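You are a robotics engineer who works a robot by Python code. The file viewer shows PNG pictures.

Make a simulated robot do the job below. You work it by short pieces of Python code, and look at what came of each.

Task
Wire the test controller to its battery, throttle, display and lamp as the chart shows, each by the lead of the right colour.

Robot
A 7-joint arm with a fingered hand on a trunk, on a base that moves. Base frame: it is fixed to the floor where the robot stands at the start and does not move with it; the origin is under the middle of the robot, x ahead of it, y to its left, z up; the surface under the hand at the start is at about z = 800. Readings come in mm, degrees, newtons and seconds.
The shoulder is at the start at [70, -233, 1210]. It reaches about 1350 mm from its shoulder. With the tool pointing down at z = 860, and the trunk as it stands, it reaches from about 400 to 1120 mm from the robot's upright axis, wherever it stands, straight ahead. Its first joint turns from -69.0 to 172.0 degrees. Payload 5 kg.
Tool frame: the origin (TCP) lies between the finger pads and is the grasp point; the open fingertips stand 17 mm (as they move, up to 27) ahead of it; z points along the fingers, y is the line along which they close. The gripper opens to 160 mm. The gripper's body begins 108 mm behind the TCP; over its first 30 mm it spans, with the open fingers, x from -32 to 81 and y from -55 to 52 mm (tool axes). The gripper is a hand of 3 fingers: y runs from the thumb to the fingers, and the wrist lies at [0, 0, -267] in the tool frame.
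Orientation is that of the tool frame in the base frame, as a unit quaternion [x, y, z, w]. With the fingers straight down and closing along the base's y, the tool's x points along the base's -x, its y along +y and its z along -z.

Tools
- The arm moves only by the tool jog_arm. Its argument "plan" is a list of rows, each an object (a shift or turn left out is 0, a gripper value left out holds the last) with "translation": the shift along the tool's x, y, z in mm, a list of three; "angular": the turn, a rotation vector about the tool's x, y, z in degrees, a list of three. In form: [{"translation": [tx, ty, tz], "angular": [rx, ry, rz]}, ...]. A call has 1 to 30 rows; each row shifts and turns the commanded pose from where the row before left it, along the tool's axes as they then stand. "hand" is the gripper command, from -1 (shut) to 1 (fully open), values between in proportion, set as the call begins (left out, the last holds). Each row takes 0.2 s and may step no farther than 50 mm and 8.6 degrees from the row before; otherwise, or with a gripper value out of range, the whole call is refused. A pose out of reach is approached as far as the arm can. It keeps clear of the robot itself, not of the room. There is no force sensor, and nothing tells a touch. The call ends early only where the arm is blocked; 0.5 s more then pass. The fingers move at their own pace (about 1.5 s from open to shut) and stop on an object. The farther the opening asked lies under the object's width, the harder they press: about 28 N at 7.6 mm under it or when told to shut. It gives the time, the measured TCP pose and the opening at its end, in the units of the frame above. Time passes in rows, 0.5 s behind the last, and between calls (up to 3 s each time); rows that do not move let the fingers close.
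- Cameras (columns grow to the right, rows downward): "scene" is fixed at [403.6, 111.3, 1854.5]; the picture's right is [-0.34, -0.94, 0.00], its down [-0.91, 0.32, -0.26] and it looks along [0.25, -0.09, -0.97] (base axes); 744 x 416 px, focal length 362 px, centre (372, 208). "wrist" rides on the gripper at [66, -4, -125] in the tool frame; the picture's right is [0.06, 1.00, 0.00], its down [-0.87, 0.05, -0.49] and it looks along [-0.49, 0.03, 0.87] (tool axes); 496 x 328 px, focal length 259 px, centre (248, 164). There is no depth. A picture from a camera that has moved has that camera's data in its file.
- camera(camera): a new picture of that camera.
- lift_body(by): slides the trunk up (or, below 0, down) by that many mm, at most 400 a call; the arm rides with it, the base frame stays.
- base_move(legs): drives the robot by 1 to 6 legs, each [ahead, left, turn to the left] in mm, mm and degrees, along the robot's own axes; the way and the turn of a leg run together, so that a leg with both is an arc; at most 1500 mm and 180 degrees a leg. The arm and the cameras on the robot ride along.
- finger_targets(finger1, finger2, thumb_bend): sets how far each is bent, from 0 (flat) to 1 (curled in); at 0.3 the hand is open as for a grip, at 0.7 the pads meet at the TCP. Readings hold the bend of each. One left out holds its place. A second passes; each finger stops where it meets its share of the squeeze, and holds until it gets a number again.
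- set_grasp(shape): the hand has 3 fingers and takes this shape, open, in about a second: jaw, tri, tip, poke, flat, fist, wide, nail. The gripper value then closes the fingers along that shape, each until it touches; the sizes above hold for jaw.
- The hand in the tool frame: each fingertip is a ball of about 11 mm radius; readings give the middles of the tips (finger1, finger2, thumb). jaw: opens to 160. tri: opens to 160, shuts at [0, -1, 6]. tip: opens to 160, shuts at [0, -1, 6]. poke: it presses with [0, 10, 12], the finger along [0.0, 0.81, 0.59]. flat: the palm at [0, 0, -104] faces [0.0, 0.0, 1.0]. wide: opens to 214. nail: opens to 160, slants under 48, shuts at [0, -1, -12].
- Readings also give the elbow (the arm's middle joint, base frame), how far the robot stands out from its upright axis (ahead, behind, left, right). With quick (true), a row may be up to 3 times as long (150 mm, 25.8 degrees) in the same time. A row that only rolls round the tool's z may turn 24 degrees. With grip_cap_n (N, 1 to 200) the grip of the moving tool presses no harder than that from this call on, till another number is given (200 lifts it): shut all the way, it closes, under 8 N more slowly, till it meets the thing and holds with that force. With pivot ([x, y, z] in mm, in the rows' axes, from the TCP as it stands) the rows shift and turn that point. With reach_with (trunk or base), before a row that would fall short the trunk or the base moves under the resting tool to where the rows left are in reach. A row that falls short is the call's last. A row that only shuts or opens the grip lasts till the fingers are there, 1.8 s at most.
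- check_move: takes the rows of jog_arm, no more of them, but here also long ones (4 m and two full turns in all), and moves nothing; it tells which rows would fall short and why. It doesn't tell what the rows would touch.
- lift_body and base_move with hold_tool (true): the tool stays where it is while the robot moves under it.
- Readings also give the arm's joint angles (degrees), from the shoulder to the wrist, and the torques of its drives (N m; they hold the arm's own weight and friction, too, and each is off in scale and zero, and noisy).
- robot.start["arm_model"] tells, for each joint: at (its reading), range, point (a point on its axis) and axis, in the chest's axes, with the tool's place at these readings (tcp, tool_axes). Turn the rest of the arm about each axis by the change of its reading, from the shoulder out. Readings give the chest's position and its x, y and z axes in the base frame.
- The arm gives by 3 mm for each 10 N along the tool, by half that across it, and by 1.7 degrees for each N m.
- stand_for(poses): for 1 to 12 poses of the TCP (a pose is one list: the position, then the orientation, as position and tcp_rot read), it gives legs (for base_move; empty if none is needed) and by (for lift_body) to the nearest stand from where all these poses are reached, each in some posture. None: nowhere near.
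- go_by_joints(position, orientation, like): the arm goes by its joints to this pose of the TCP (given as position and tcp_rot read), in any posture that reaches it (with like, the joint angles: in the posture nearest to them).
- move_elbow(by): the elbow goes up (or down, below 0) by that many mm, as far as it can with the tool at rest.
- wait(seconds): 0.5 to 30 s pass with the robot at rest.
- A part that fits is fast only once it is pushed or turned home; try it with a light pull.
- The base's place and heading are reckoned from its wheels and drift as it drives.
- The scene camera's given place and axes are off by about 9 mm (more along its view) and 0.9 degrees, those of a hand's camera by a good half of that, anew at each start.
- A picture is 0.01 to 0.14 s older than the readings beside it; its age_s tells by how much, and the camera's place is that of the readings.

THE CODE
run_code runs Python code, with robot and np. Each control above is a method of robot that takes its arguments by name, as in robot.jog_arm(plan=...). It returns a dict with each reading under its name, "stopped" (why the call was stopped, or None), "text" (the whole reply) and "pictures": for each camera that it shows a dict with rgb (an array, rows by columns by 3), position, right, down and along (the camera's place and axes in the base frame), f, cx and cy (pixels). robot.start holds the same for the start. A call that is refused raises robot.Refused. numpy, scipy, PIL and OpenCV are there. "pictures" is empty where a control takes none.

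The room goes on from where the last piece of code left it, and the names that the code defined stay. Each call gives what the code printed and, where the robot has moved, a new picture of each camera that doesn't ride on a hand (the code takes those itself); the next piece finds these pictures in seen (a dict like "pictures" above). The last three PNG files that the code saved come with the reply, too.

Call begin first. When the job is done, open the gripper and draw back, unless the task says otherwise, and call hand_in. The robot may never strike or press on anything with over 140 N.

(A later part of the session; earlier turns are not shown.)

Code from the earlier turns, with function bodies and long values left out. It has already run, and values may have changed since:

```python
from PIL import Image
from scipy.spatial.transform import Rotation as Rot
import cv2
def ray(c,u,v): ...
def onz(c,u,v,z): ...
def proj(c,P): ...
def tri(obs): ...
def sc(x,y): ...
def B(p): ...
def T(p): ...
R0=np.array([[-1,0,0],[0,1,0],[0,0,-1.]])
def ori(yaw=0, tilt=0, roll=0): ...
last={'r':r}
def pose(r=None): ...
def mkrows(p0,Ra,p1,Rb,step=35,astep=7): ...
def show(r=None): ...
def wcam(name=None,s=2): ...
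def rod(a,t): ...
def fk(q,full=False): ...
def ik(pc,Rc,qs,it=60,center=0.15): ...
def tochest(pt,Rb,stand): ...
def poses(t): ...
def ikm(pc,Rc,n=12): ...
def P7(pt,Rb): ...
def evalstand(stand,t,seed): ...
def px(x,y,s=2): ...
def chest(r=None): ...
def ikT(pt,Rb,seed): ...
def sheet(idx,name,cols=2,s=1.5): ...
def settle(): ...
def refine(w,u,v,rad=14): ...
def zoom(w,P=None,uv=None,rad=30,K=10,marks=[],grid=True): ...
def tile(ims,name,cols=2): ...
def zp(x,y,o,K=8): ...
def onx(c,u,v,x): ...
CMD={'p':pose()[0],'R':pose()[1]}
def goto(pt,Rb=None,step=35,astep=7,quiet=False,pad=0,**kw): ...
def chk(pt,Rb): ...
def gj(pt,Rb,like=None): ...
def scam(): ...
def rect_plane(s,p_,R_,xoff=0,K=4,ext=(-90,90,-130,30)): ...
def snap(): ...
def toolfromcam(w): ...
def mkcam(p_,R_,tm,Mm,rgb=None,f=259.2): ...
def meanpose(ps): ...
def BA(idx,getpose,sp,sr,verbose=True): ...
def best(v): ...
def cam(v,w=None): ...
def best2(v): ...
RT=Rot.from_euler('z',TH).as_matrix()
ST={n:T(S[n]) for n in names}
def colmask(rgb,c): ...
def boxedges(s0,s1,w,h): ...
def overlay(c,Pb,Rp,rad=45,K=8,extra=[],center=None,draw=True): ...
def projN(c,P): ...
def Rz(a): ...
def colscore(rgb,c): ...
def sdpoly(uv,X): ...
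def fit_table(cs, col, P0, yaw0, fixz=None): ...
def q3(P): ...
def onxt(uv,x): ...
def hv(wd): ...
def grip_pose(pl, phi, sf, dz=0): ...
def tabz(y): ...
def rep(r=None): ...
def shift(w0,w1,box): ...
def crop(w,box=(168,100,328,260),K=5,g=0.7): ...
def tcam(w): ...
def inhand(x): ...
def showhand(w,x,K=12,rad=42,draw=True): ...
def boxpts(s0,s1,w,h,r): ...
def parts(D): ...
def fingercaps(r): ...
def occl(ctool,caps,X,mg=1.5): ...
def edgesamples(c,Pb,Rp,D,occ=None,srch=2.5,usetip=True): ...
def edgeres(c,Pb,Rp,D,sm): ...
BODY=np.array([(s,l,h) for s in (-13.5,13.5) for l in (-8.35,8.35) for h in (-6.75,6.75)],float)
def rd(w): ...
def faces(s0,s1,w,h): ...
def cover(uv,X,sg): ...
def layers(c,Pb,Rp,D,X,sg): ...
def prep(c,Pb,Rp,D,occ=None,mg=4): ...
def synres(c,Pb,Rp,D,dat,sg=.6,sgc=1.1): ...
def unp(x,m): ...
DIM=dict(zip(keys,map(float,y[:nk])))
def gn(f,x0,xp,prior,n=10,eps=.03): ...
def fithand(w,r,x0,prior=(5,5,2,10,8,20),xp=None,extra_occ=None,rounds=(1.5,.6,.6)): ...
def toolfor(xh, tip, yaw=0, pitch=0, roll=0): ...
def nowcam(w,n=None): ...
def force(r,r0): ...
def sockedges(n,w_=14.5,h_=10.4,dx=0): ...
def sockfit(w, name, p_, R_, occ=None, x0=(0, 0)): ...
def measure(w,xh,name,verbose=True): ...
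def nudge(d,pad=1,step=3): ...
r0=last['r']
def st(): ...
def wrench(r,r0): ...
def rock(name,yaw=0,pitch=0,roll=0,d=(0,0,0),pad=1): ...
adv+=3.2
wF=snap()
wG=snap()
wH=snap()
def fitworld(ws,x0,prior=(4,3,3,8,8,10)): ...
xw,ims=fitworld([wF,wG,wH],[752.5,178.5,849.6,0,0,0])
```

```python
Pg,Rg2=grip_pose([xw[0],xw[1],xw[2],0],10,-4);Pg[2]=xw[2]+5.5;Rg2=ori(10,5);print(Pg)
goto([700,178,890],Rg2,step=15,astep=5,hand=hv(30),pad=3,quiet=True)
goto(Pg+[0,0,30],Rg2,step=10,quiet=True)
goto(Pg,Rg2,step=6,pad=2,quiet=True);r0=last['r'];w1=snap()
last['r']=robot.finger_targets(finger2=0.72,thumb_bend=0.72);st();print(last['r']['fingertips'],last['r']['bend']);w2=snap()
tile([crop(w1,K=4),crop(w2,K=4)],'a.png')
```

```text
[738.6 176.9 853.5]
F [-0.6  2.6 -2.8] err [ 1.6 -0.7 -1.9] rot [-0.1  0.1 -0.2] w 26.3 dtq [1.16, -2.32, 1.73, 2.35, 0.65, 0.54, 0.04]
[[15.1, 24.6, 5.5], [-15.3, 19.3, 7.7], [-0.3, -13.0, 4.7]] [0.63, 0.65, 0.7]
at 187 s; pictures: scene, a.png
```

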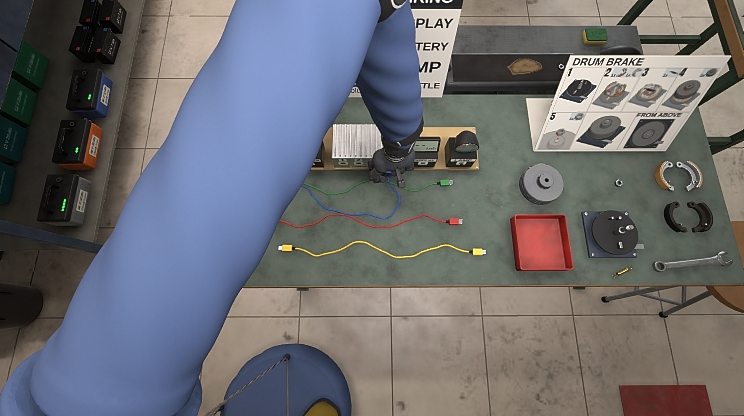

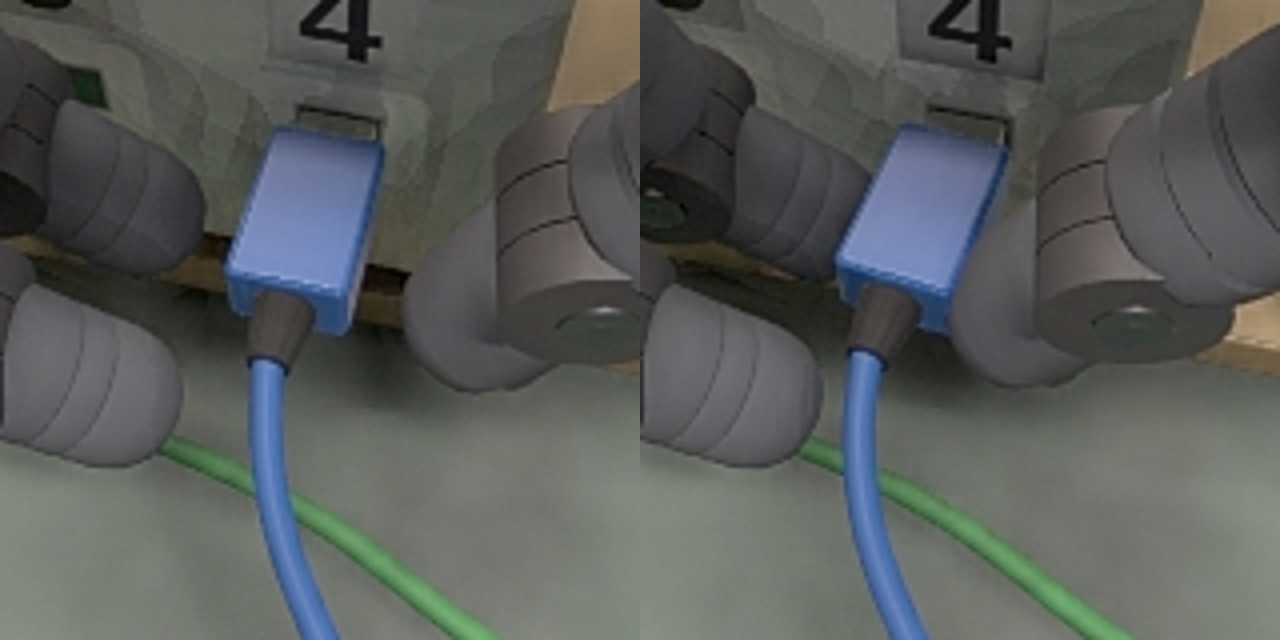

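```python
ims=[]
nudge([0,-2.5,0.3]);st();ims.append(crop(snap(),(213,105,293,195),6))
for i in range(8):
    nudge([1.5,0,0]);st();w=snap();ims.append(crop(w,(213,105,293,195),6))
    if force(last['r'],r0)[0]>12: break
tile(ims,'a.png',3)
```

```text
F [-2.   2.  -2.3] err [ 2.   0.  -3.2] rot [-0.   0.1  0.3] w 25.0 dtq [-0.35, -3.03, 0.56, 2.7, 0.27, 0.81, 0.07]
F [0.7 1.5 0.9] err [-0.6  0.2 -0.1] rot [0.1 0.2 0.3] w 24.5 dtq [1.23, 0.2, 1.29, -1.26, 0.67, 0.1, 0.02]
F [1.2 1.4 0.4] err [-2.   0.1 -0.1] rot [0.1 0.2 0.3] w 24.5 dtq [0.74, 0.51, 1.62, -1.28, 0.69, -0.04, 0.03]
F [4.4 1.2 3.7] err [-3.2  0.1 -0.1] rot [0.  0.3 0.3] w 24.2 dtq [2.36, 4.47, 3.26, -5.35, 1.25, -0.84, 0.06]
F [7.4 1.4 4.3] err [-2.3  0.5 -1.3] rot [0.  0.4 0.3] w 24.1 dtq [3.53, 6.33, 4.5, -7.76, 1.88, -1.52, 0.12]
F [8.1 1.9 7.7] err [-4.7 -0.1 -1. ] rot [0.  0.4 0.3] w 23.9 dtq [4.82, 8.77, 5.13, -8.9, 2.22, -1.7, 0.1]
F [8.3 1.6 6.7] err [-4.5 -1.1 -2.3] rot [-0.   0.5  0.3] w 23.6 dtq [4.3, 8.58, 5.07, -8.34, 2.13, -1.8, 0.12]
F [8.8 1.6 6. ] err [-5.   0.9 -1.1] rot [-0.   0.5  0.3] w 23.9 dtq [5.07, 7.84, 5.07, -9.48, 2.17, -1.83, 0.08]
F [10.7  0.9  8.6] err [-6.4 -0.4 -3.1] rot [-0.   0.5  0.3] w 24.0 dtq [4.81, 10.24, 5.29, -12.5, 2.4, -2.37, 0.04]
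at 192 s; pictures: scene, a.png
```

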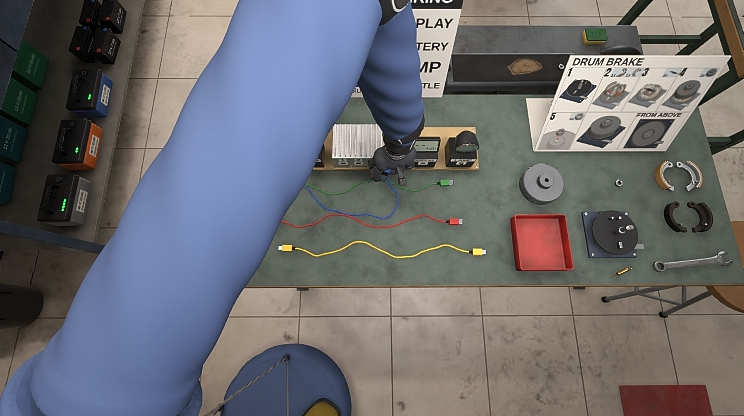

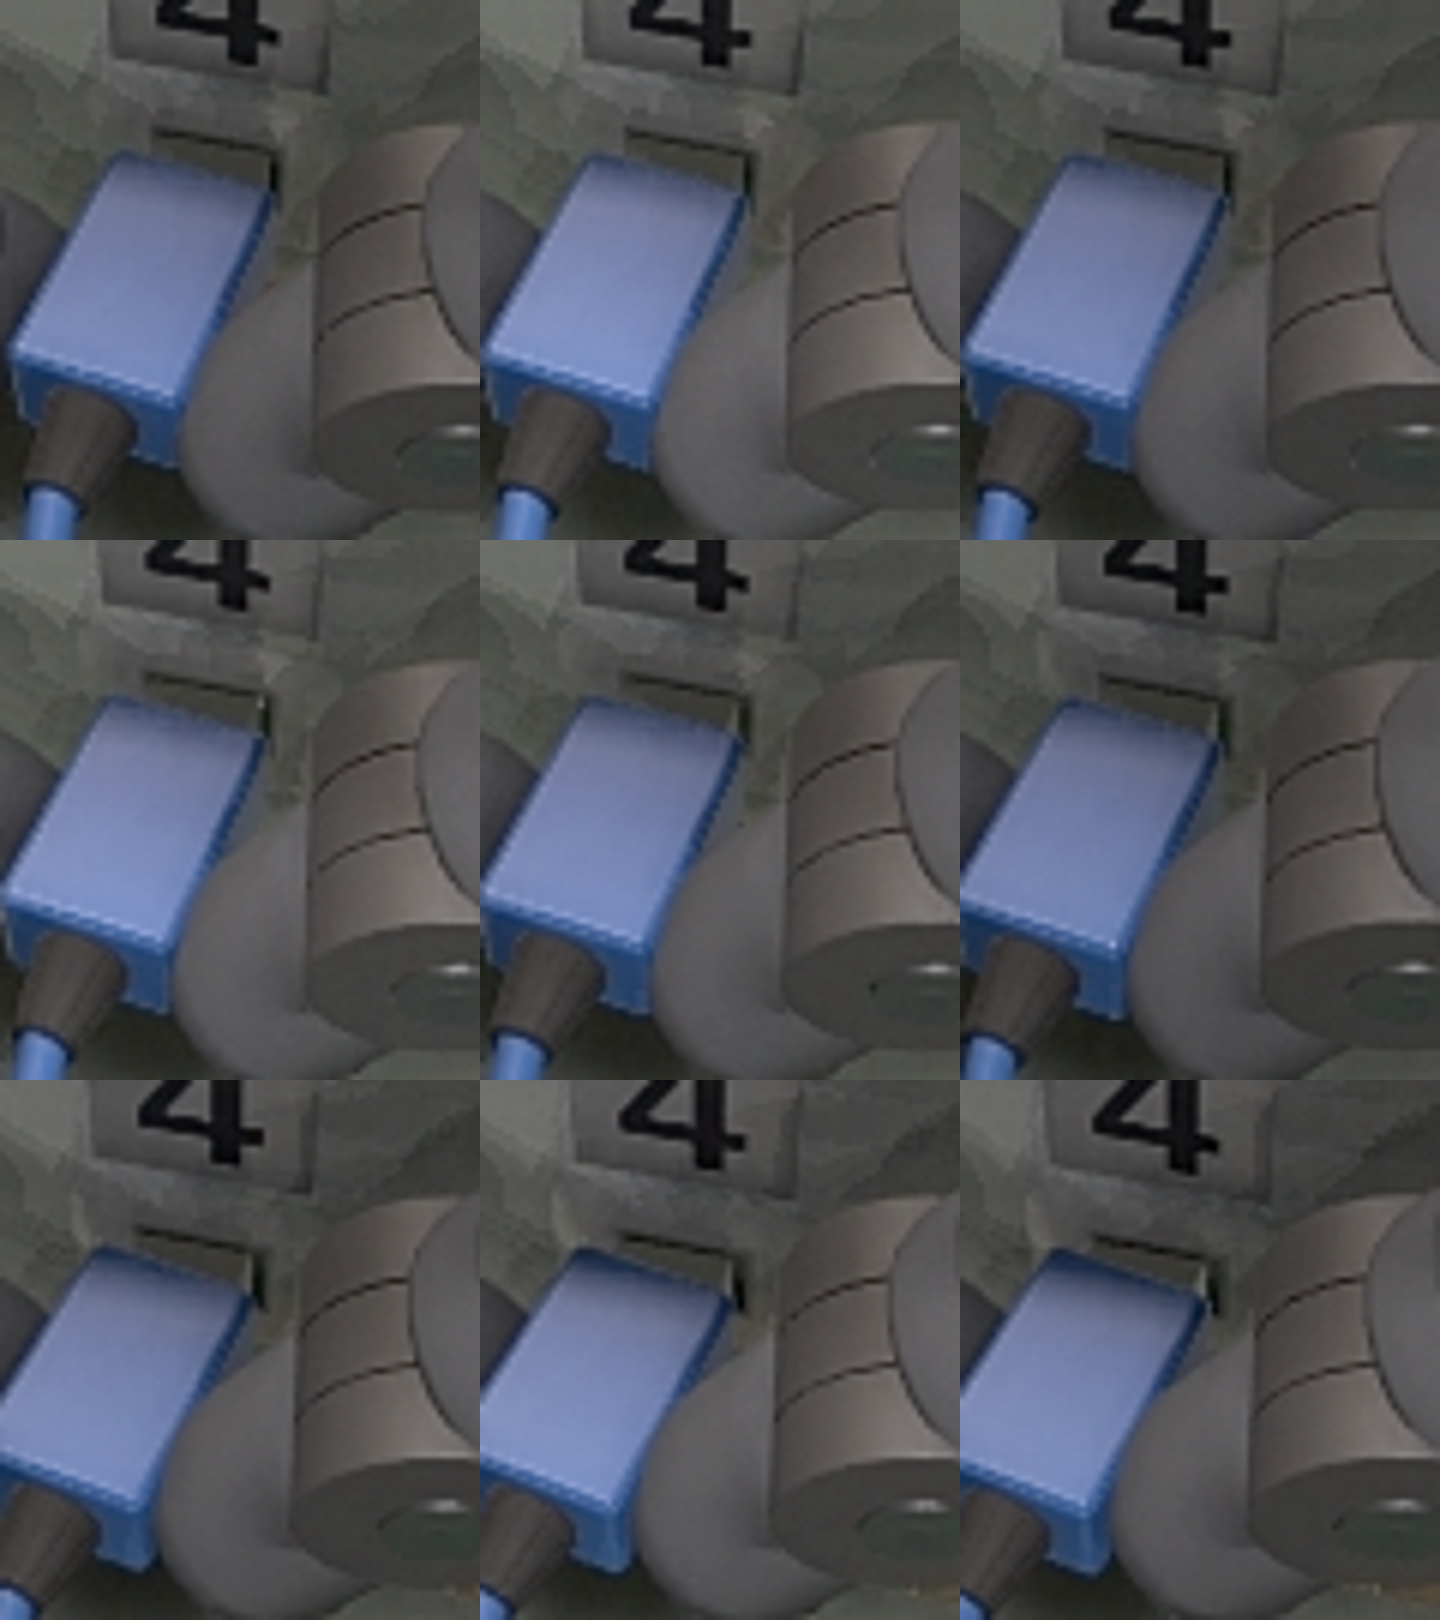

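```python
print(last['r']['fingertips'])
nudge([-6,0,-1.5]);st()
last['r']=robot.jog_arm(plan=[{}]*5,hand=hv(40));st();wE=snap()
nudge([-10,0,25],step=8)
def inspect(name,x0=None,yaws=(0,30,-30)):
    y=ST[name][1];ws=[]
    goto([700,y,890],ori(0,0),step=12,astep=4,hand=hv(100),pad=3,quiet=True);ws.append(snap())
    goto([685,y-30,878],ori(35,10),step=15,astep=5,pad=3,quiet=True);ws.append(snap())
    goto([685,y+30,878],ori(-35,10),step=15,astep=5,pad=3,quiet=True);ws.append(snap())
    xw,ims=fitworld(ws,[755,y,ST[name][2]-.5,0,2,0] if x0 is None else x0);print(name,xw,'gap',round(771.2-xw[0]-13.8,1));tile(ims,'a.png',3);return xw
xw=inspect('p4')
```

```text
[[14.3, 26.9, 6.8], [-15.1, 21.6, 7.3], [0.3, -9.0, 3.0]]
F [ 2.1  2.9 -0.1] err [-0.9 -0.4 -1.9] rot [0.  0.3 0.3] w 24.0 dtq [2.37, 0.48, 2.66, -0.53, 1.33, -0.09, 0.08]
F [ 0.3  0.1 -0.2] err [1.  2.2 0.3] rot [-0.1  0.3  0.3] w 40.5 dtq [-0.48, -0.15, 0.54, -1.22, 0.06, 0.04, 0.03]
p4 [754.3 180.2 848.   -5.6   3.8  -0.4] gap 3.1
at 204 s; pictures: scene, a.png
```

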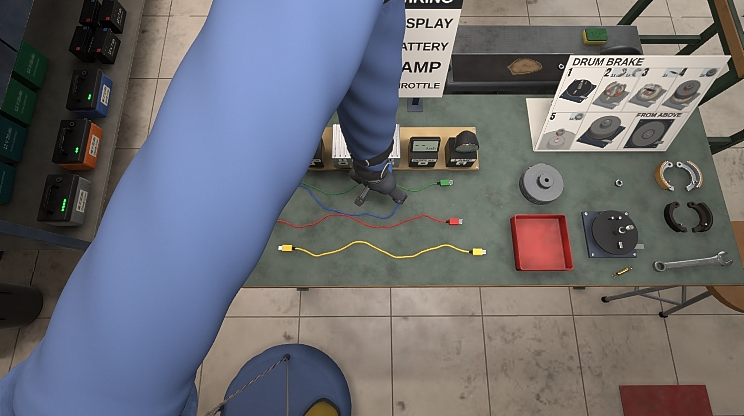

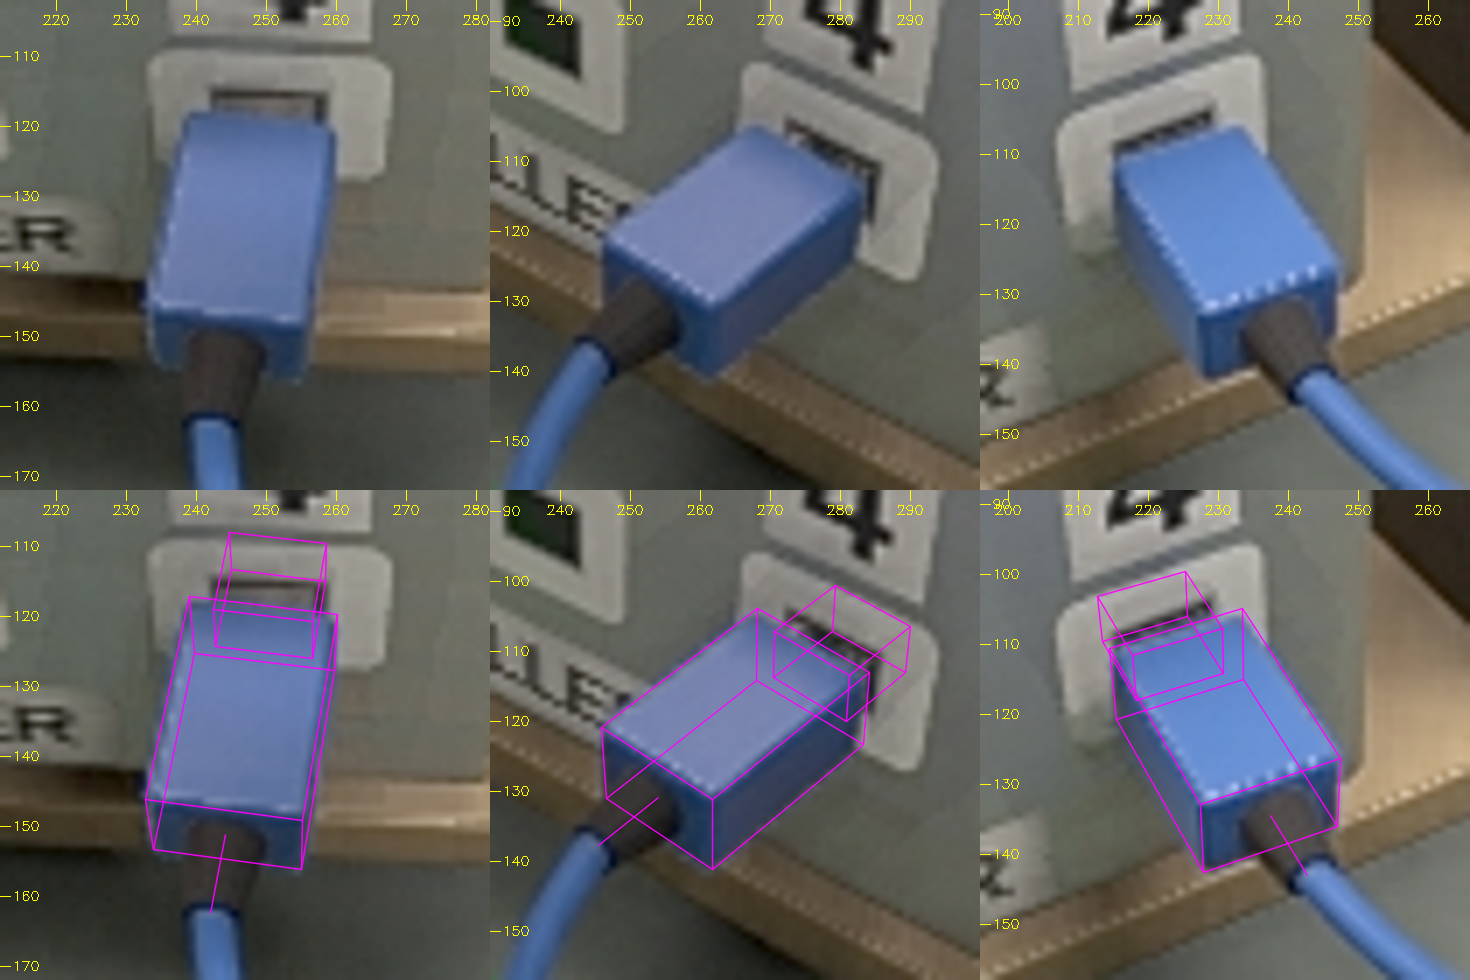

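```python
def Rypr(a): return Rot.from_euler('ZYX',[a[0],-a[1],a[2]],degrees=True).as_matrix()
def pinch_pose(xw,sm,hm,phi,tilt):
    Rp=Rypr(xw[3:6]);Rt=Rp@Rot.from_euler('y',-tilt,degrees=True).as_matrix()@Rz(phi)@R0
    return np.array(xw[:3])+Rp@[sm,0,hm]-Rt@np.array([-7.5,-0.5,5.5]),RT@Rt
def handx(xw,p_,R_):
    Rp=RT@Rypr(xw[3:6]);Pt=R_.T@(B(xw[:3])-p_);e=Rot.from_matrix(R0@R_.T@Rp).as_euler('ZYX',degrees=True)*[1,-1,1];return np.r_[R0@Pt,e]
Pg,Rg2=pinch_pose([*xw[:3],-3,2,0],-4,0.5,22,16);print(Pg)
goto([700,178,890],Rg2,step=15,astep=5,hand=hv(28),pad=3,quiet=True)
goto(Pg+[0,0,30],Rg2,step=10,quiet=True)
goto(Pg,Rg2,step=6,pad=2,quiet=True);r0=last['r'];w1=snap()
xg=handx(xw,CMD['p'],CMD['R']);print(xg)
Dfull=dict(DIM)
def fitin(w,x0,gap=3,prior=(3,3,1.5,8,8,8)):
    c=tcam(w);caps=fingercaps(rd(w));x=np.array(x0,float);xp=x.copy();D=dict(DIM);D['tl']=max(.2,gap)
    for sg in (1.5,.6,.6):
        Pb,Rp=inhand(x);uvb=projN(c,Pb+(BODY-[1,0,0])@Rp.T)
        dat=prep(c,Pb,Rp,D,occ=lambda X:occl(c,caps,X)|(sdpoly(uvb,X)>(6 if sg>1 else 3.5)),mg=6)
        x,sd,cst=gn(lambda x:synres(c,*inhand(x),D,dat,sg,max(sg,1.1)),x,xp,prior,n=6)
    _,p_,R_=nowcam(w);Pb,Rp=inhand(x)
    return x,np.r_[T(p_+R_@Pb),Rot.from_matrix(RT.T@R_@Rp).as_euler('ZYX',degrees=True)*[1,-1,1]]
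x1,xw1=fitin(w1,xg);print(x1,xw1)
tile([crop(w1,K=4),showhand(w1,x1,K=8,rad=40)],'a.png')
```

```text
[741.7 178.5 851.3]
[ 10.9  -1.9  -7.1 -24.6 -14.2  -1.2]
[ 11.1  -1.3 -10.4 -21.6 -20.5  -2. ] [755.6 181.  845.   -2.7  -2.7  -2.2]
at 210 s; pictures: scene, a.png
```

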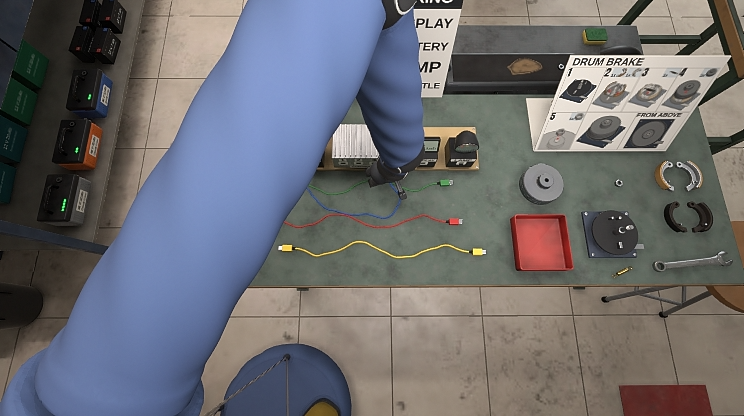

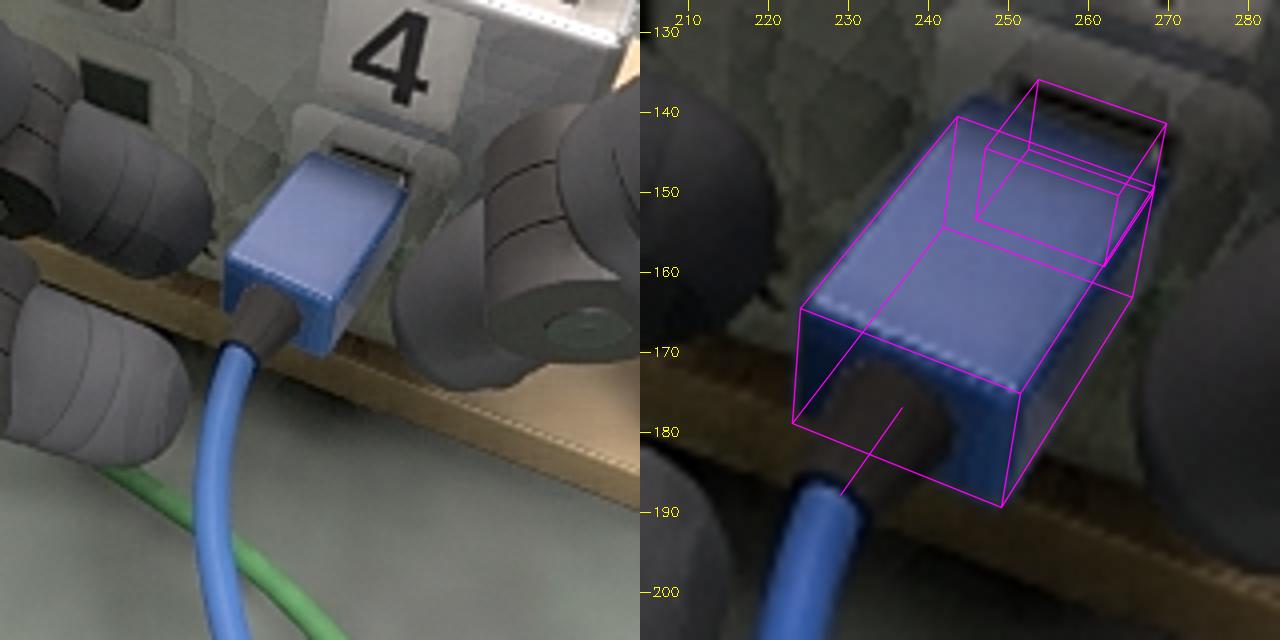

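```python
last['r']=robot.jog_arm(plan=[{}]*5,hand=-1,grip_cap_n=15);st();print(last['r']['fingertips'])
ims=[crop(snap(),(208,110,298,200),5)]
nudge([0,-1,0.5]);st();ims.append(crop(snap(),(208,110,298,200),5))
for i in range(7):
    F=force(last['r'],r0)
    nudge([1.5,np.clip(-.3*F[1],-.6,.6),np.clip(-.2*F[2],-.6,.6)]);st();w=snap();ims.append(crop(w,(208,110,298,200),5))
    if force(last['r'],r0)[0]>14: break
tile(ims,'a.png',3)
```

```text
F [ 0.4  1.  -0.4] err [-0.9  0.3  0.7] rot [-0.1  0.4 -0.1] w 10.6 dtq [0.49, -0.85, 0.51, 0.1, 0.4, 0.1, -0.07]
[[15.2, 11.0, 5.2], [-14.4, 11.8, 6.5], [0.0, -20.7, 3.5]]
F [ 1.2 -0.1 -1.9] err [-0.1  1.6 -0.8] rot [0.1 0.5 0. ] w 10.7 dtq [-0.77, -0.37, 0.36, -1.36, 0.11, -0.07, -0.12]
F [1.8 0.  1.6] err [-1.4  1.3 -0.8] rot [0.1 0.5 0. ] w 10.7 dtq [0.22, 2.2, 0.57, -2.05, 0.48, -0.49, -0.04]
F [ 5.5 -0.5 -3.8] err [-2.1  0.  -0.2] rot [0.1 0.5 0. ] w 10.9 dtq [1.27, 2.04, 1.58, -5.09, 0.64, -0.8, 0.01]
F [ 6.9  0.  -0.4] err [-3.3 -0.1 -0.4] rot [-0.   0.4 -0.2] w 10.9 dtq [2.48, 5.83, 2.81, -6.36, 1.19, -1.3, -0.03]
F [ 9.6  0.1 -1.3] err [-4.4  1.1 -1. ] rot [-0.1  0.5 -0.2] w 11.0 dtq [3.38, 7.29, 3.63, -9.16, 1.69, -1.72, -0.07]
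F [ 8.3  0.2 -0.4] err [-5.3  0.5 -1.3] rot [-0.   0.4 -0.2] w 11.0 dtq [3.45, 7.36, 3.41, -8.08, 1.5, -1.52, -0.11]
F [ 8.9  0.2 -0.6] err [-5.5  0.8 -0.5] rot [ 0.   0.5 -0.2] w 11.0 dtq [3.41, 8.4, 3.97, -8.87, 1.56, -1.58, -0.03]
F [10.4 -0.1  0.8] err [-5.2  1.  -0.8] rot [ 0.   0.5 -0.3] w 11.0 dtq [3.95, 9.87, 4.07, -10.31, 1.85, -2.09, -0.05]
at 217 s; pictures: scene, a.png
```

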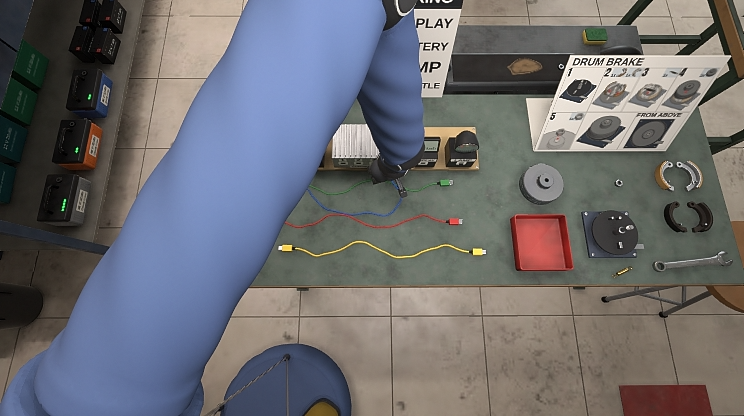

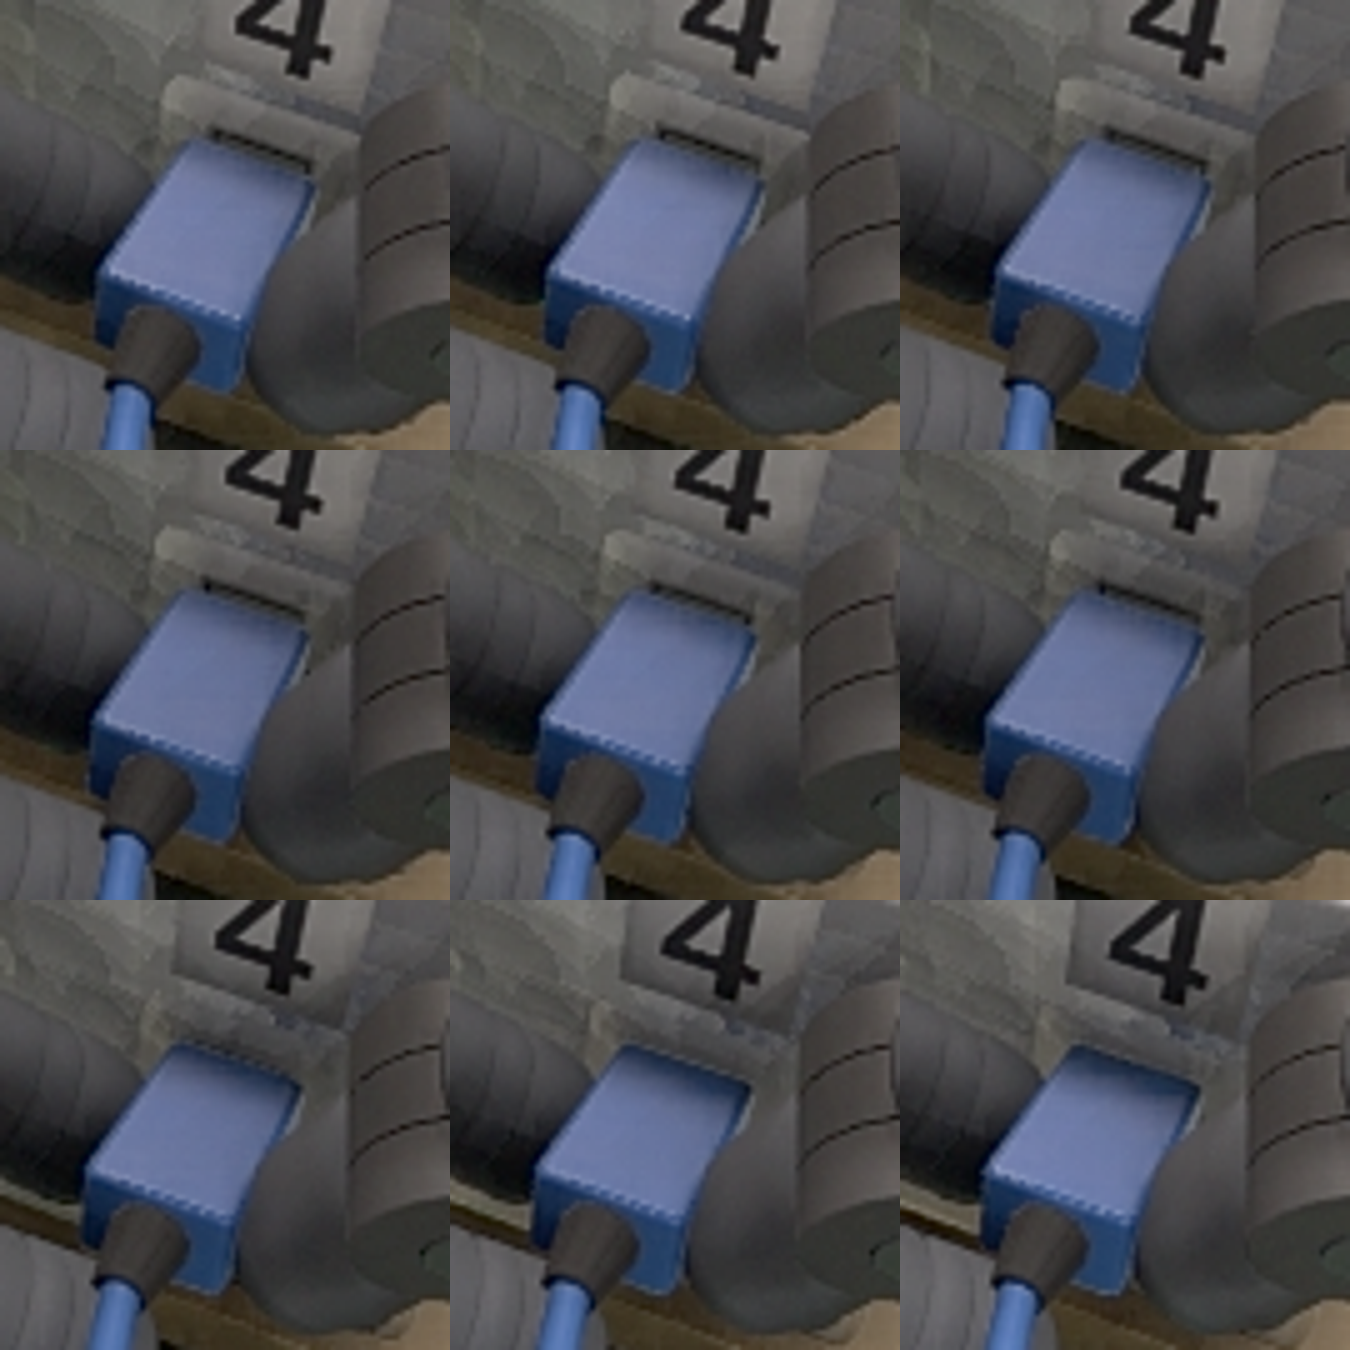

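```python
ims=[]
for i in range(6):
    F=force(last['r'],r0)
    nudge([1.2,np.clip(-.3*F[1],-.6,.6),np.clip(-.2*F[2],-.6,.6)]);st();w=snap();ims.append(crop(w,(208,110,298,200),5))
    if force(last['r'],r0)[0]>16: break
tile(ims,'a.png',3)
```

```text
F [12.  -0.2  0.4] err [-5.9  0.1 -0.5] rot [ 0.   0.5 -0.3] w 11.0 dtq [4.73, 11.71, 4.64, -12.42, 2.04, -2.3, -0.05]
F [12.5 -0.4 -0. ] err [-7.1  0.1 -0.4] rot [ 0.   0.5 -0.3] w 10.9 dtq [4.24, 10.99, 4.53, -12.57, 2.11, -2.44, -0.08]
F [15.7 -0.7 -0.9] err [-7.9 -0.4 -0.5] rot [-0.   0.7 -0.2] w 10.9 dtq [5.8, 13.7, 5.55, -15.89, 2.47, -2.98, -0.04]
F [17.6 -1.1 -1.2] err [-8.  -0.7 -2.4] rot [ 0.   0.7 -0.3] w 11.0 dtq [6.22, 14.42, 5.86, -17.5, 2.73, -3.42, -0.06]
at 219 s; pictures: scene, a.png
```

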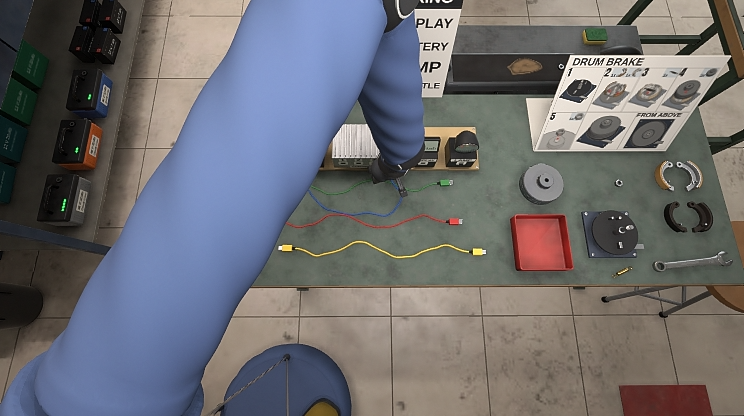

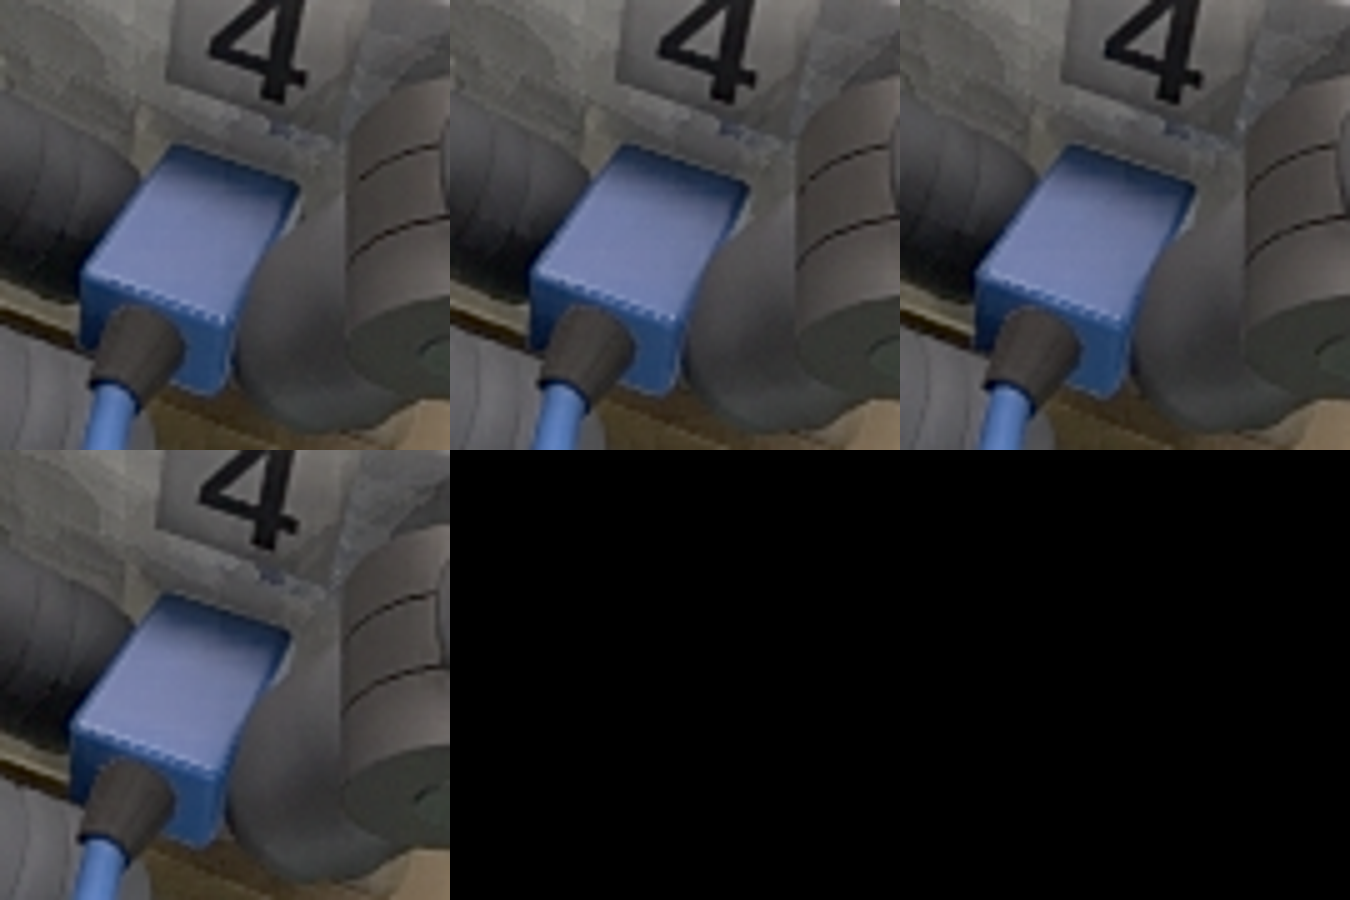

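```python
def toforce(fx,n=8,verbose=True,gain=.45,mx=2.5):
    for i in range(n):
        F=force(last['r'],r0)
        if abs(F[0]-fx)<1.0: break
        nudge([np.clip(gain*(fx-F[0]),-mx,mx),np.clip(-.3*F[1],-.5,.5),np.clip(-.15*F[2],-.5,.5)])
    if verbose: print(np.round(T(CMD['p']),1),end=' ');st()
toforce(0);ims=[crop(snap(),(208,110,298,200),5)]
toforce(-4);ims.append(crop(snap(),(208,110,298,200),5))
toforce(13);ims.append(crop(snap(),(208,110,298,200),5))
toforce(1)
tile(ims,'b.png',3)
last['r']=robot.jog_arm(plan=[{}]*5,hand=hv(30));st()
nudge([-4,0,30],step=8)
xw=inspect('p4',[757,178.5,849,0,1,0])
```

```text
[747.6 177.1 852.2] F [0.8 0.6 2.1] err [ 1.4  0.2 -1.5] rot [-0.   0.3 -0.2] w 10.9 dtq [0.59, 2.46, 0.82, -1.29, 0.45, -0.2, -0.09]
[745.4 176.9 851.9] F [-3.4  1.3 -0.3] err [ 1.4  0.8 -0.3] rot [ 0.   0.2 -0.2] w 10.8 dtq [-0.74, -3.76, -0.7, 3.6, -0.21, 0.87, -0.09]
[754.9 176.9 853. ] F [12.4 -0.8 -2. ] err [-6.7  0.3 -2.1] rot [-0.   0.7 -0.2] w 10.7 dtq [4.33, 10.21, 4.31, -12.46, 1.79, -2.28, -0.03]
[748.  177.1 853.5] F [ 1.6 -0.4  2. ] err [-0.5 -0.5 -2.1] rot [-0.   0.3 -0.2] w 10.6 dtq [0.43, 3.62, 0.6, -2.5, 0.28, -0.48, -0.12]
F [ 0.7  0.  -1.4] err [ 1.5 -0.9 -0.6] rot [-0.   0.3 -0.2] w 31.4 dtq [-0.36, -0.01, 0.45, -0.8, 0.06, 0.02, 0.0]
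p4 [758.6 178.6 849.1   0.   -2.3  -1.3] gap -1.2
at 237 s; pictures: scene, b.png, a.png
```

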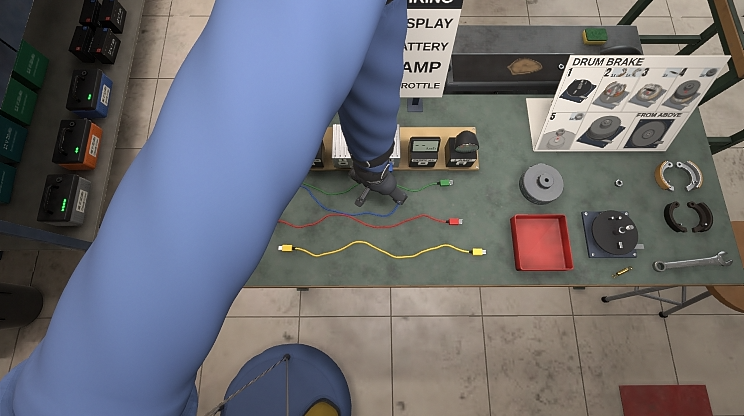

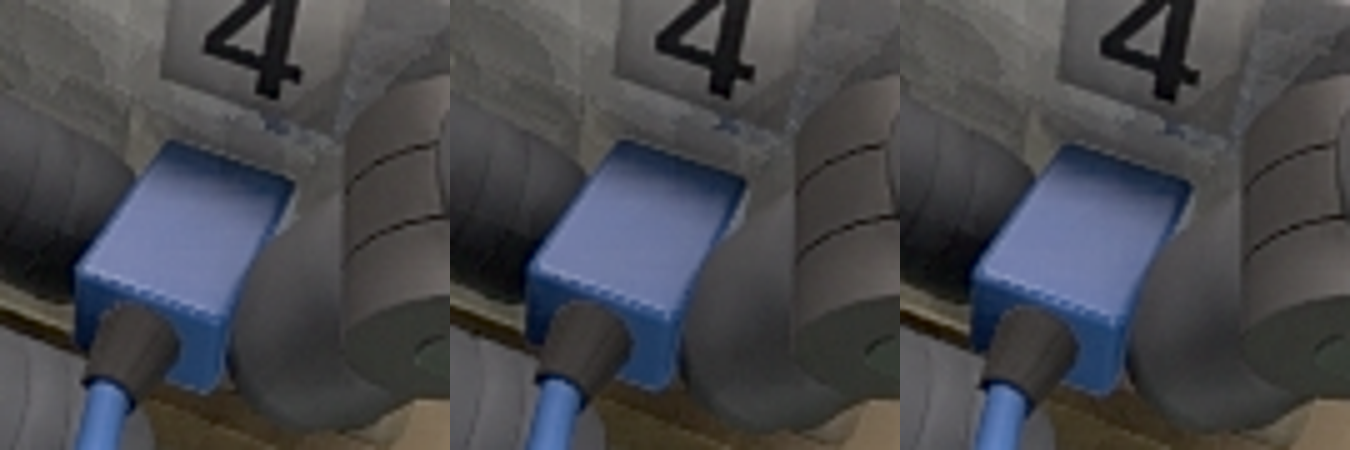

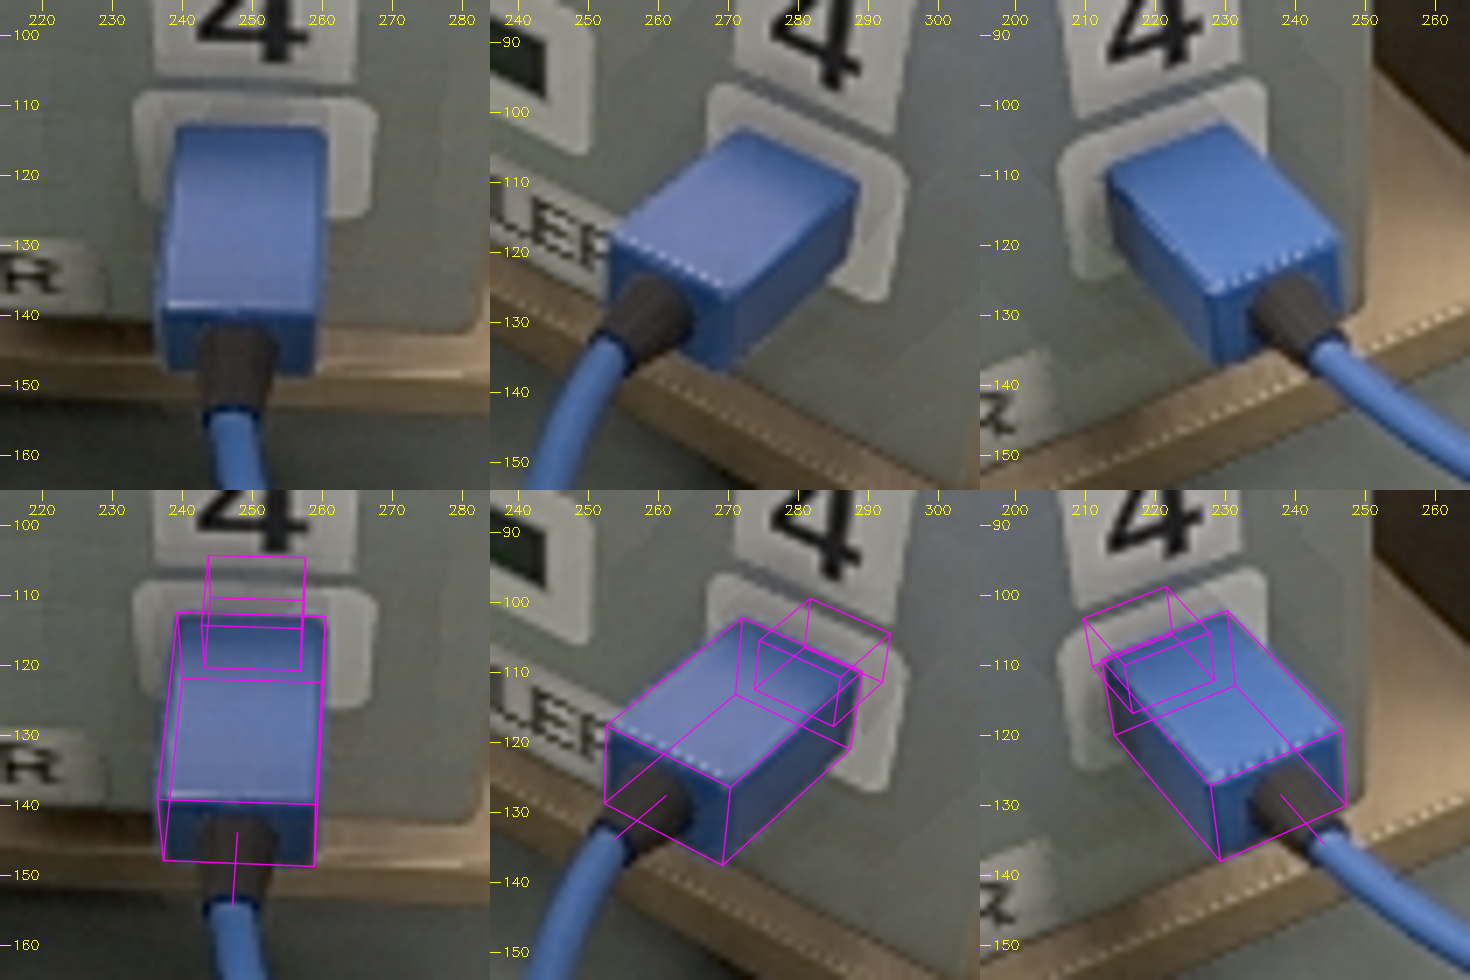

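```python
def topmap(ws,name='a.png',K=1.8,ext=(400,860,-150,640)):
    xs=np.arange(ext[1],ext[0],-1/K);ys=np.arange(ext[3],ext[2],-1/K);Y,X=np.meshgrid(ys,xs)
    P=np.stack([X,Y,np.full_like(X,804)],-1)@RT.T;out=np.zeros(X.shape+(3,),np.uint8);bst=np.full(X.shape,1e9)
    for w in ws:
        c=nowcam(w)[0];uv=projN(c,P);ok=((P-c['position'])@c['along']>0)&(uv[...,0]>1)&(uv[...,0]<495)&(uv[...,1]>1)&(uv[...,1]<327)
        ok&=~((uv[...,1]>108)&((uv[...,0]<125)|(uv[...,0]>370)))
        d=np.linalg.norm((P-c['position'])[...,:2],axis=-1);ok&=d<bst
        im=cv2.remap(w['rgb'],(uv[...,0]-.5).astype(np.float32),(uv[...,1]-.5).astype(np.float32),cv2.INTER_CUBIC);out[ok]=im[ok];bst[ok]=d[ok]
    for y in range(-100,ext[3],100): cv2.putText(out,str(y),(int((ext[3]-y)*K)-12,out.shape[0]-14),0,.5,(255,255,255),1);cv2.line(out,(int((ext[3]-y)*K),out.shape[0]-10),(int((ext[3]-y)*K),out.shape[0]),(255,255,255),1)
    for x_ in range(450,ext[1],50): cv2.putText(out,str(x_),(12,int((ext[1]-x_)*K)+5),0,.5,(255,255,255),1);cv2.line(out,(0,int((ext[1]-x_)*K)),(10,int((ext[1]-x_)*K)),(255,255,255),1)
    Image.fromarray(out).save(name)
def survey(ys=(20,180,340,500),name='a.png'):
    ws=[];p_=T(CMD['p'])
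    goto([min(p_[0],660),p_[1],max(p_[2],930)],CMD['R'],quiet=True)
    ys=sorted(ys,reverse=p_[1]>260)
    for y in ys:
        goto([640,y,965],ori(0,-8),hand=1,pad=2,quiet=True);ws.append(snap())
    topmap(ws,name);return ws
sv=survey()
```

```text
at 245 s; pictures: scene, a.png
```

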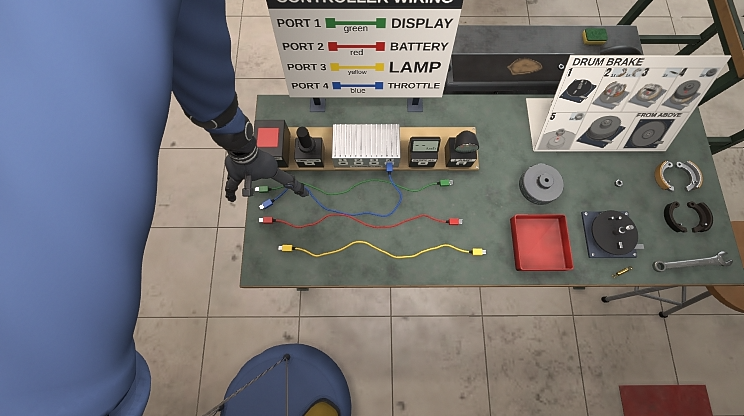

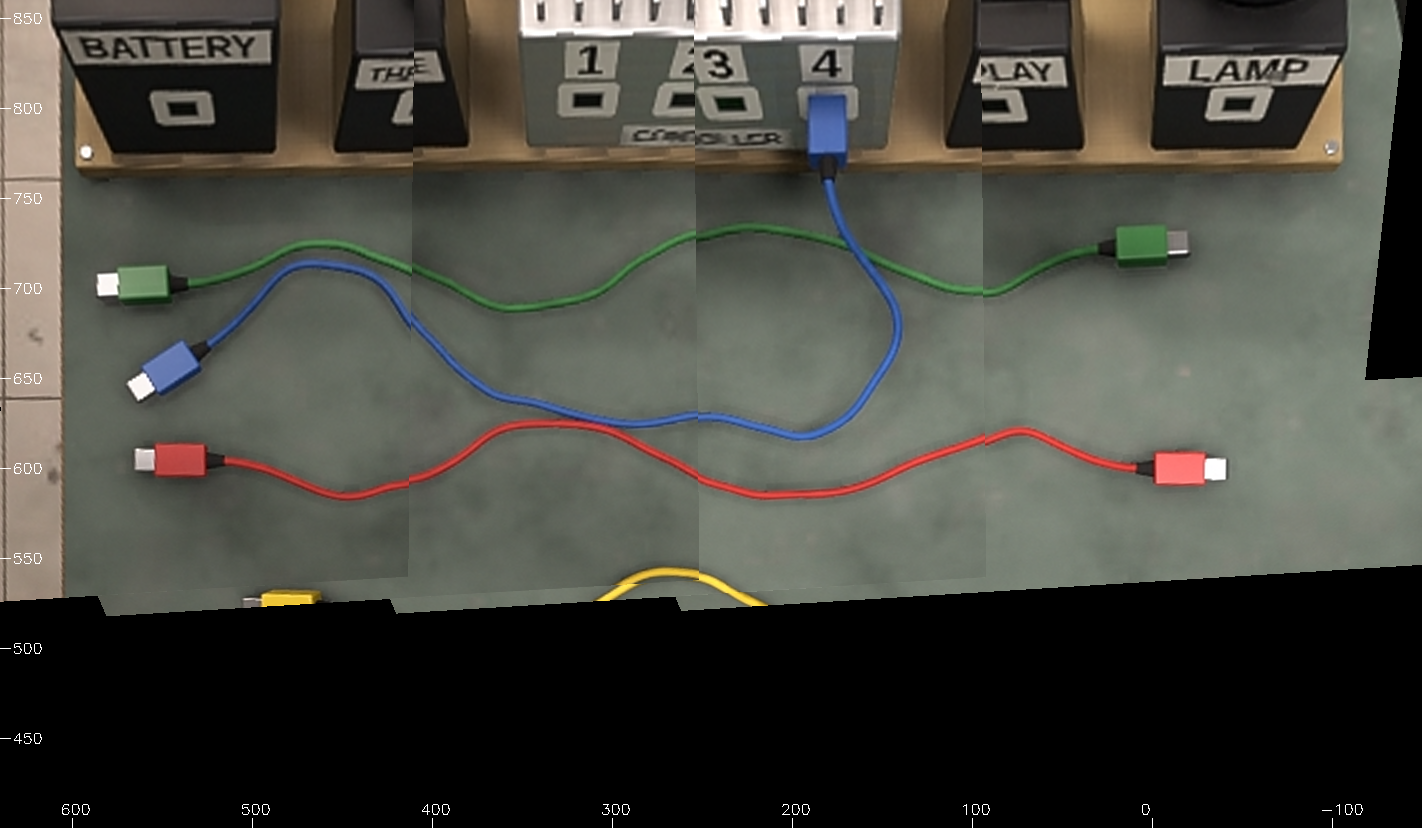

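```python
def fitflat(ws,x0,prior=(8,8,1.0,15)):
    cs_=[nowcam(w)[0] for w in ws];x=np.r_[x0,np.zeros(3*len(ws))].astype(float);xp=x.copy()
    def ps(x,k): return B(x[:3]+x[4+3*k:7+3*k]),RT@Rz(x[3])
    for sg in (2.5,1.2,.6):
        dats=[]
        for k,(c,w) in enumerate(zip(cs_,ws)):
            ct=tcam(w);caps=fingercaps(rd(w));dats.append(prep(c,*ps(x,k),DIM,occ=lambda X:occl(ct,caps,X),mg=4+2*sg))
        x,sd,cst=gn(lambda x:np.concatenate([synres(c,*ps(x,k),DIM,dats[k],sg,max(sg,1.1)) for k,c in enumerate(cs_)]),x,xp,np.r_[prior,[.5]*3*len(ws)],n=7)
    return x[:4],[overlay(c,*ps(x,k),rad=40,K=6) for k,c in enumerate(cs_)]
def grip_pose(pl,phi,sf):
    ph=np.radians(phi);yf=(40.7-15*np.sin(ph))/np.cos(ph)/2-0.5
    s0=sf-(15*np.cos(ph)-yf*np.sin(ph)); l0=19.8-(15*np.sin(ph)+yf*np.cos(ph))
    P=np.array(pl[:3],float)+Rz(pl[3])@[s0,l0,0];P[2]=pl[2]+11.7
    return P,ori(pl[3]+phi,0)
def hover(g,col,phi=14,sf=0,wd=60):
    pl=np.array([g[0],g[1],tabz(g[1])+6,g[2]]);P,Rg=grip_pose(pl,phi,sf)
    goto([P[0],P[1],max(900,T(CMD['p'])[2])],Rg,hand=hv(wd),quiet=True)
    goto([P[0],P[1],885],Rg,step=20,pad=3,quiet=True);w1=snap()
    pl=fit_table([nowcam(w1)[0]],col,pl[:3],pl[3],fixz=pl[2]);P,Rg=grip_pose(pl,phi,sf)
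    goto([P[0],P[1],850],Rg,step=15,pad=3);w2=snap()
    pl,ims=fitflat([w1,w2],pl);print('plug',pl,'tab+6',round(tabz(pl[1])+6,1))
    tile(ims+[cv2.resize(np.ascontiguousarray(np.rot90(w2['rgb'],2)[:,84:412]),(480,480))],'a.png',3);return pl
print(chk([650,535,900],ori(136,0)))
pl=hover((656,545,122),'b')
```

```text
every row is in reach
fingertips at the last pose, as now bent (base frame): [[713.0, 252.0, 894.0], [698.0, 278.0, 894.0], [867.0, 351.0, 894.0]]
T [664.  540.3 847.6] yaw,roll,tilt [134.9   0.1   0.5] w 60.5 q [-52.4, 122.5, -20.8, 117.7, -11.6, -8.0, -47.0] stop None
plug [656.6 544.  808.  122.6] tab+6 805.0
at 252 s; pictures: scene, a.png
```

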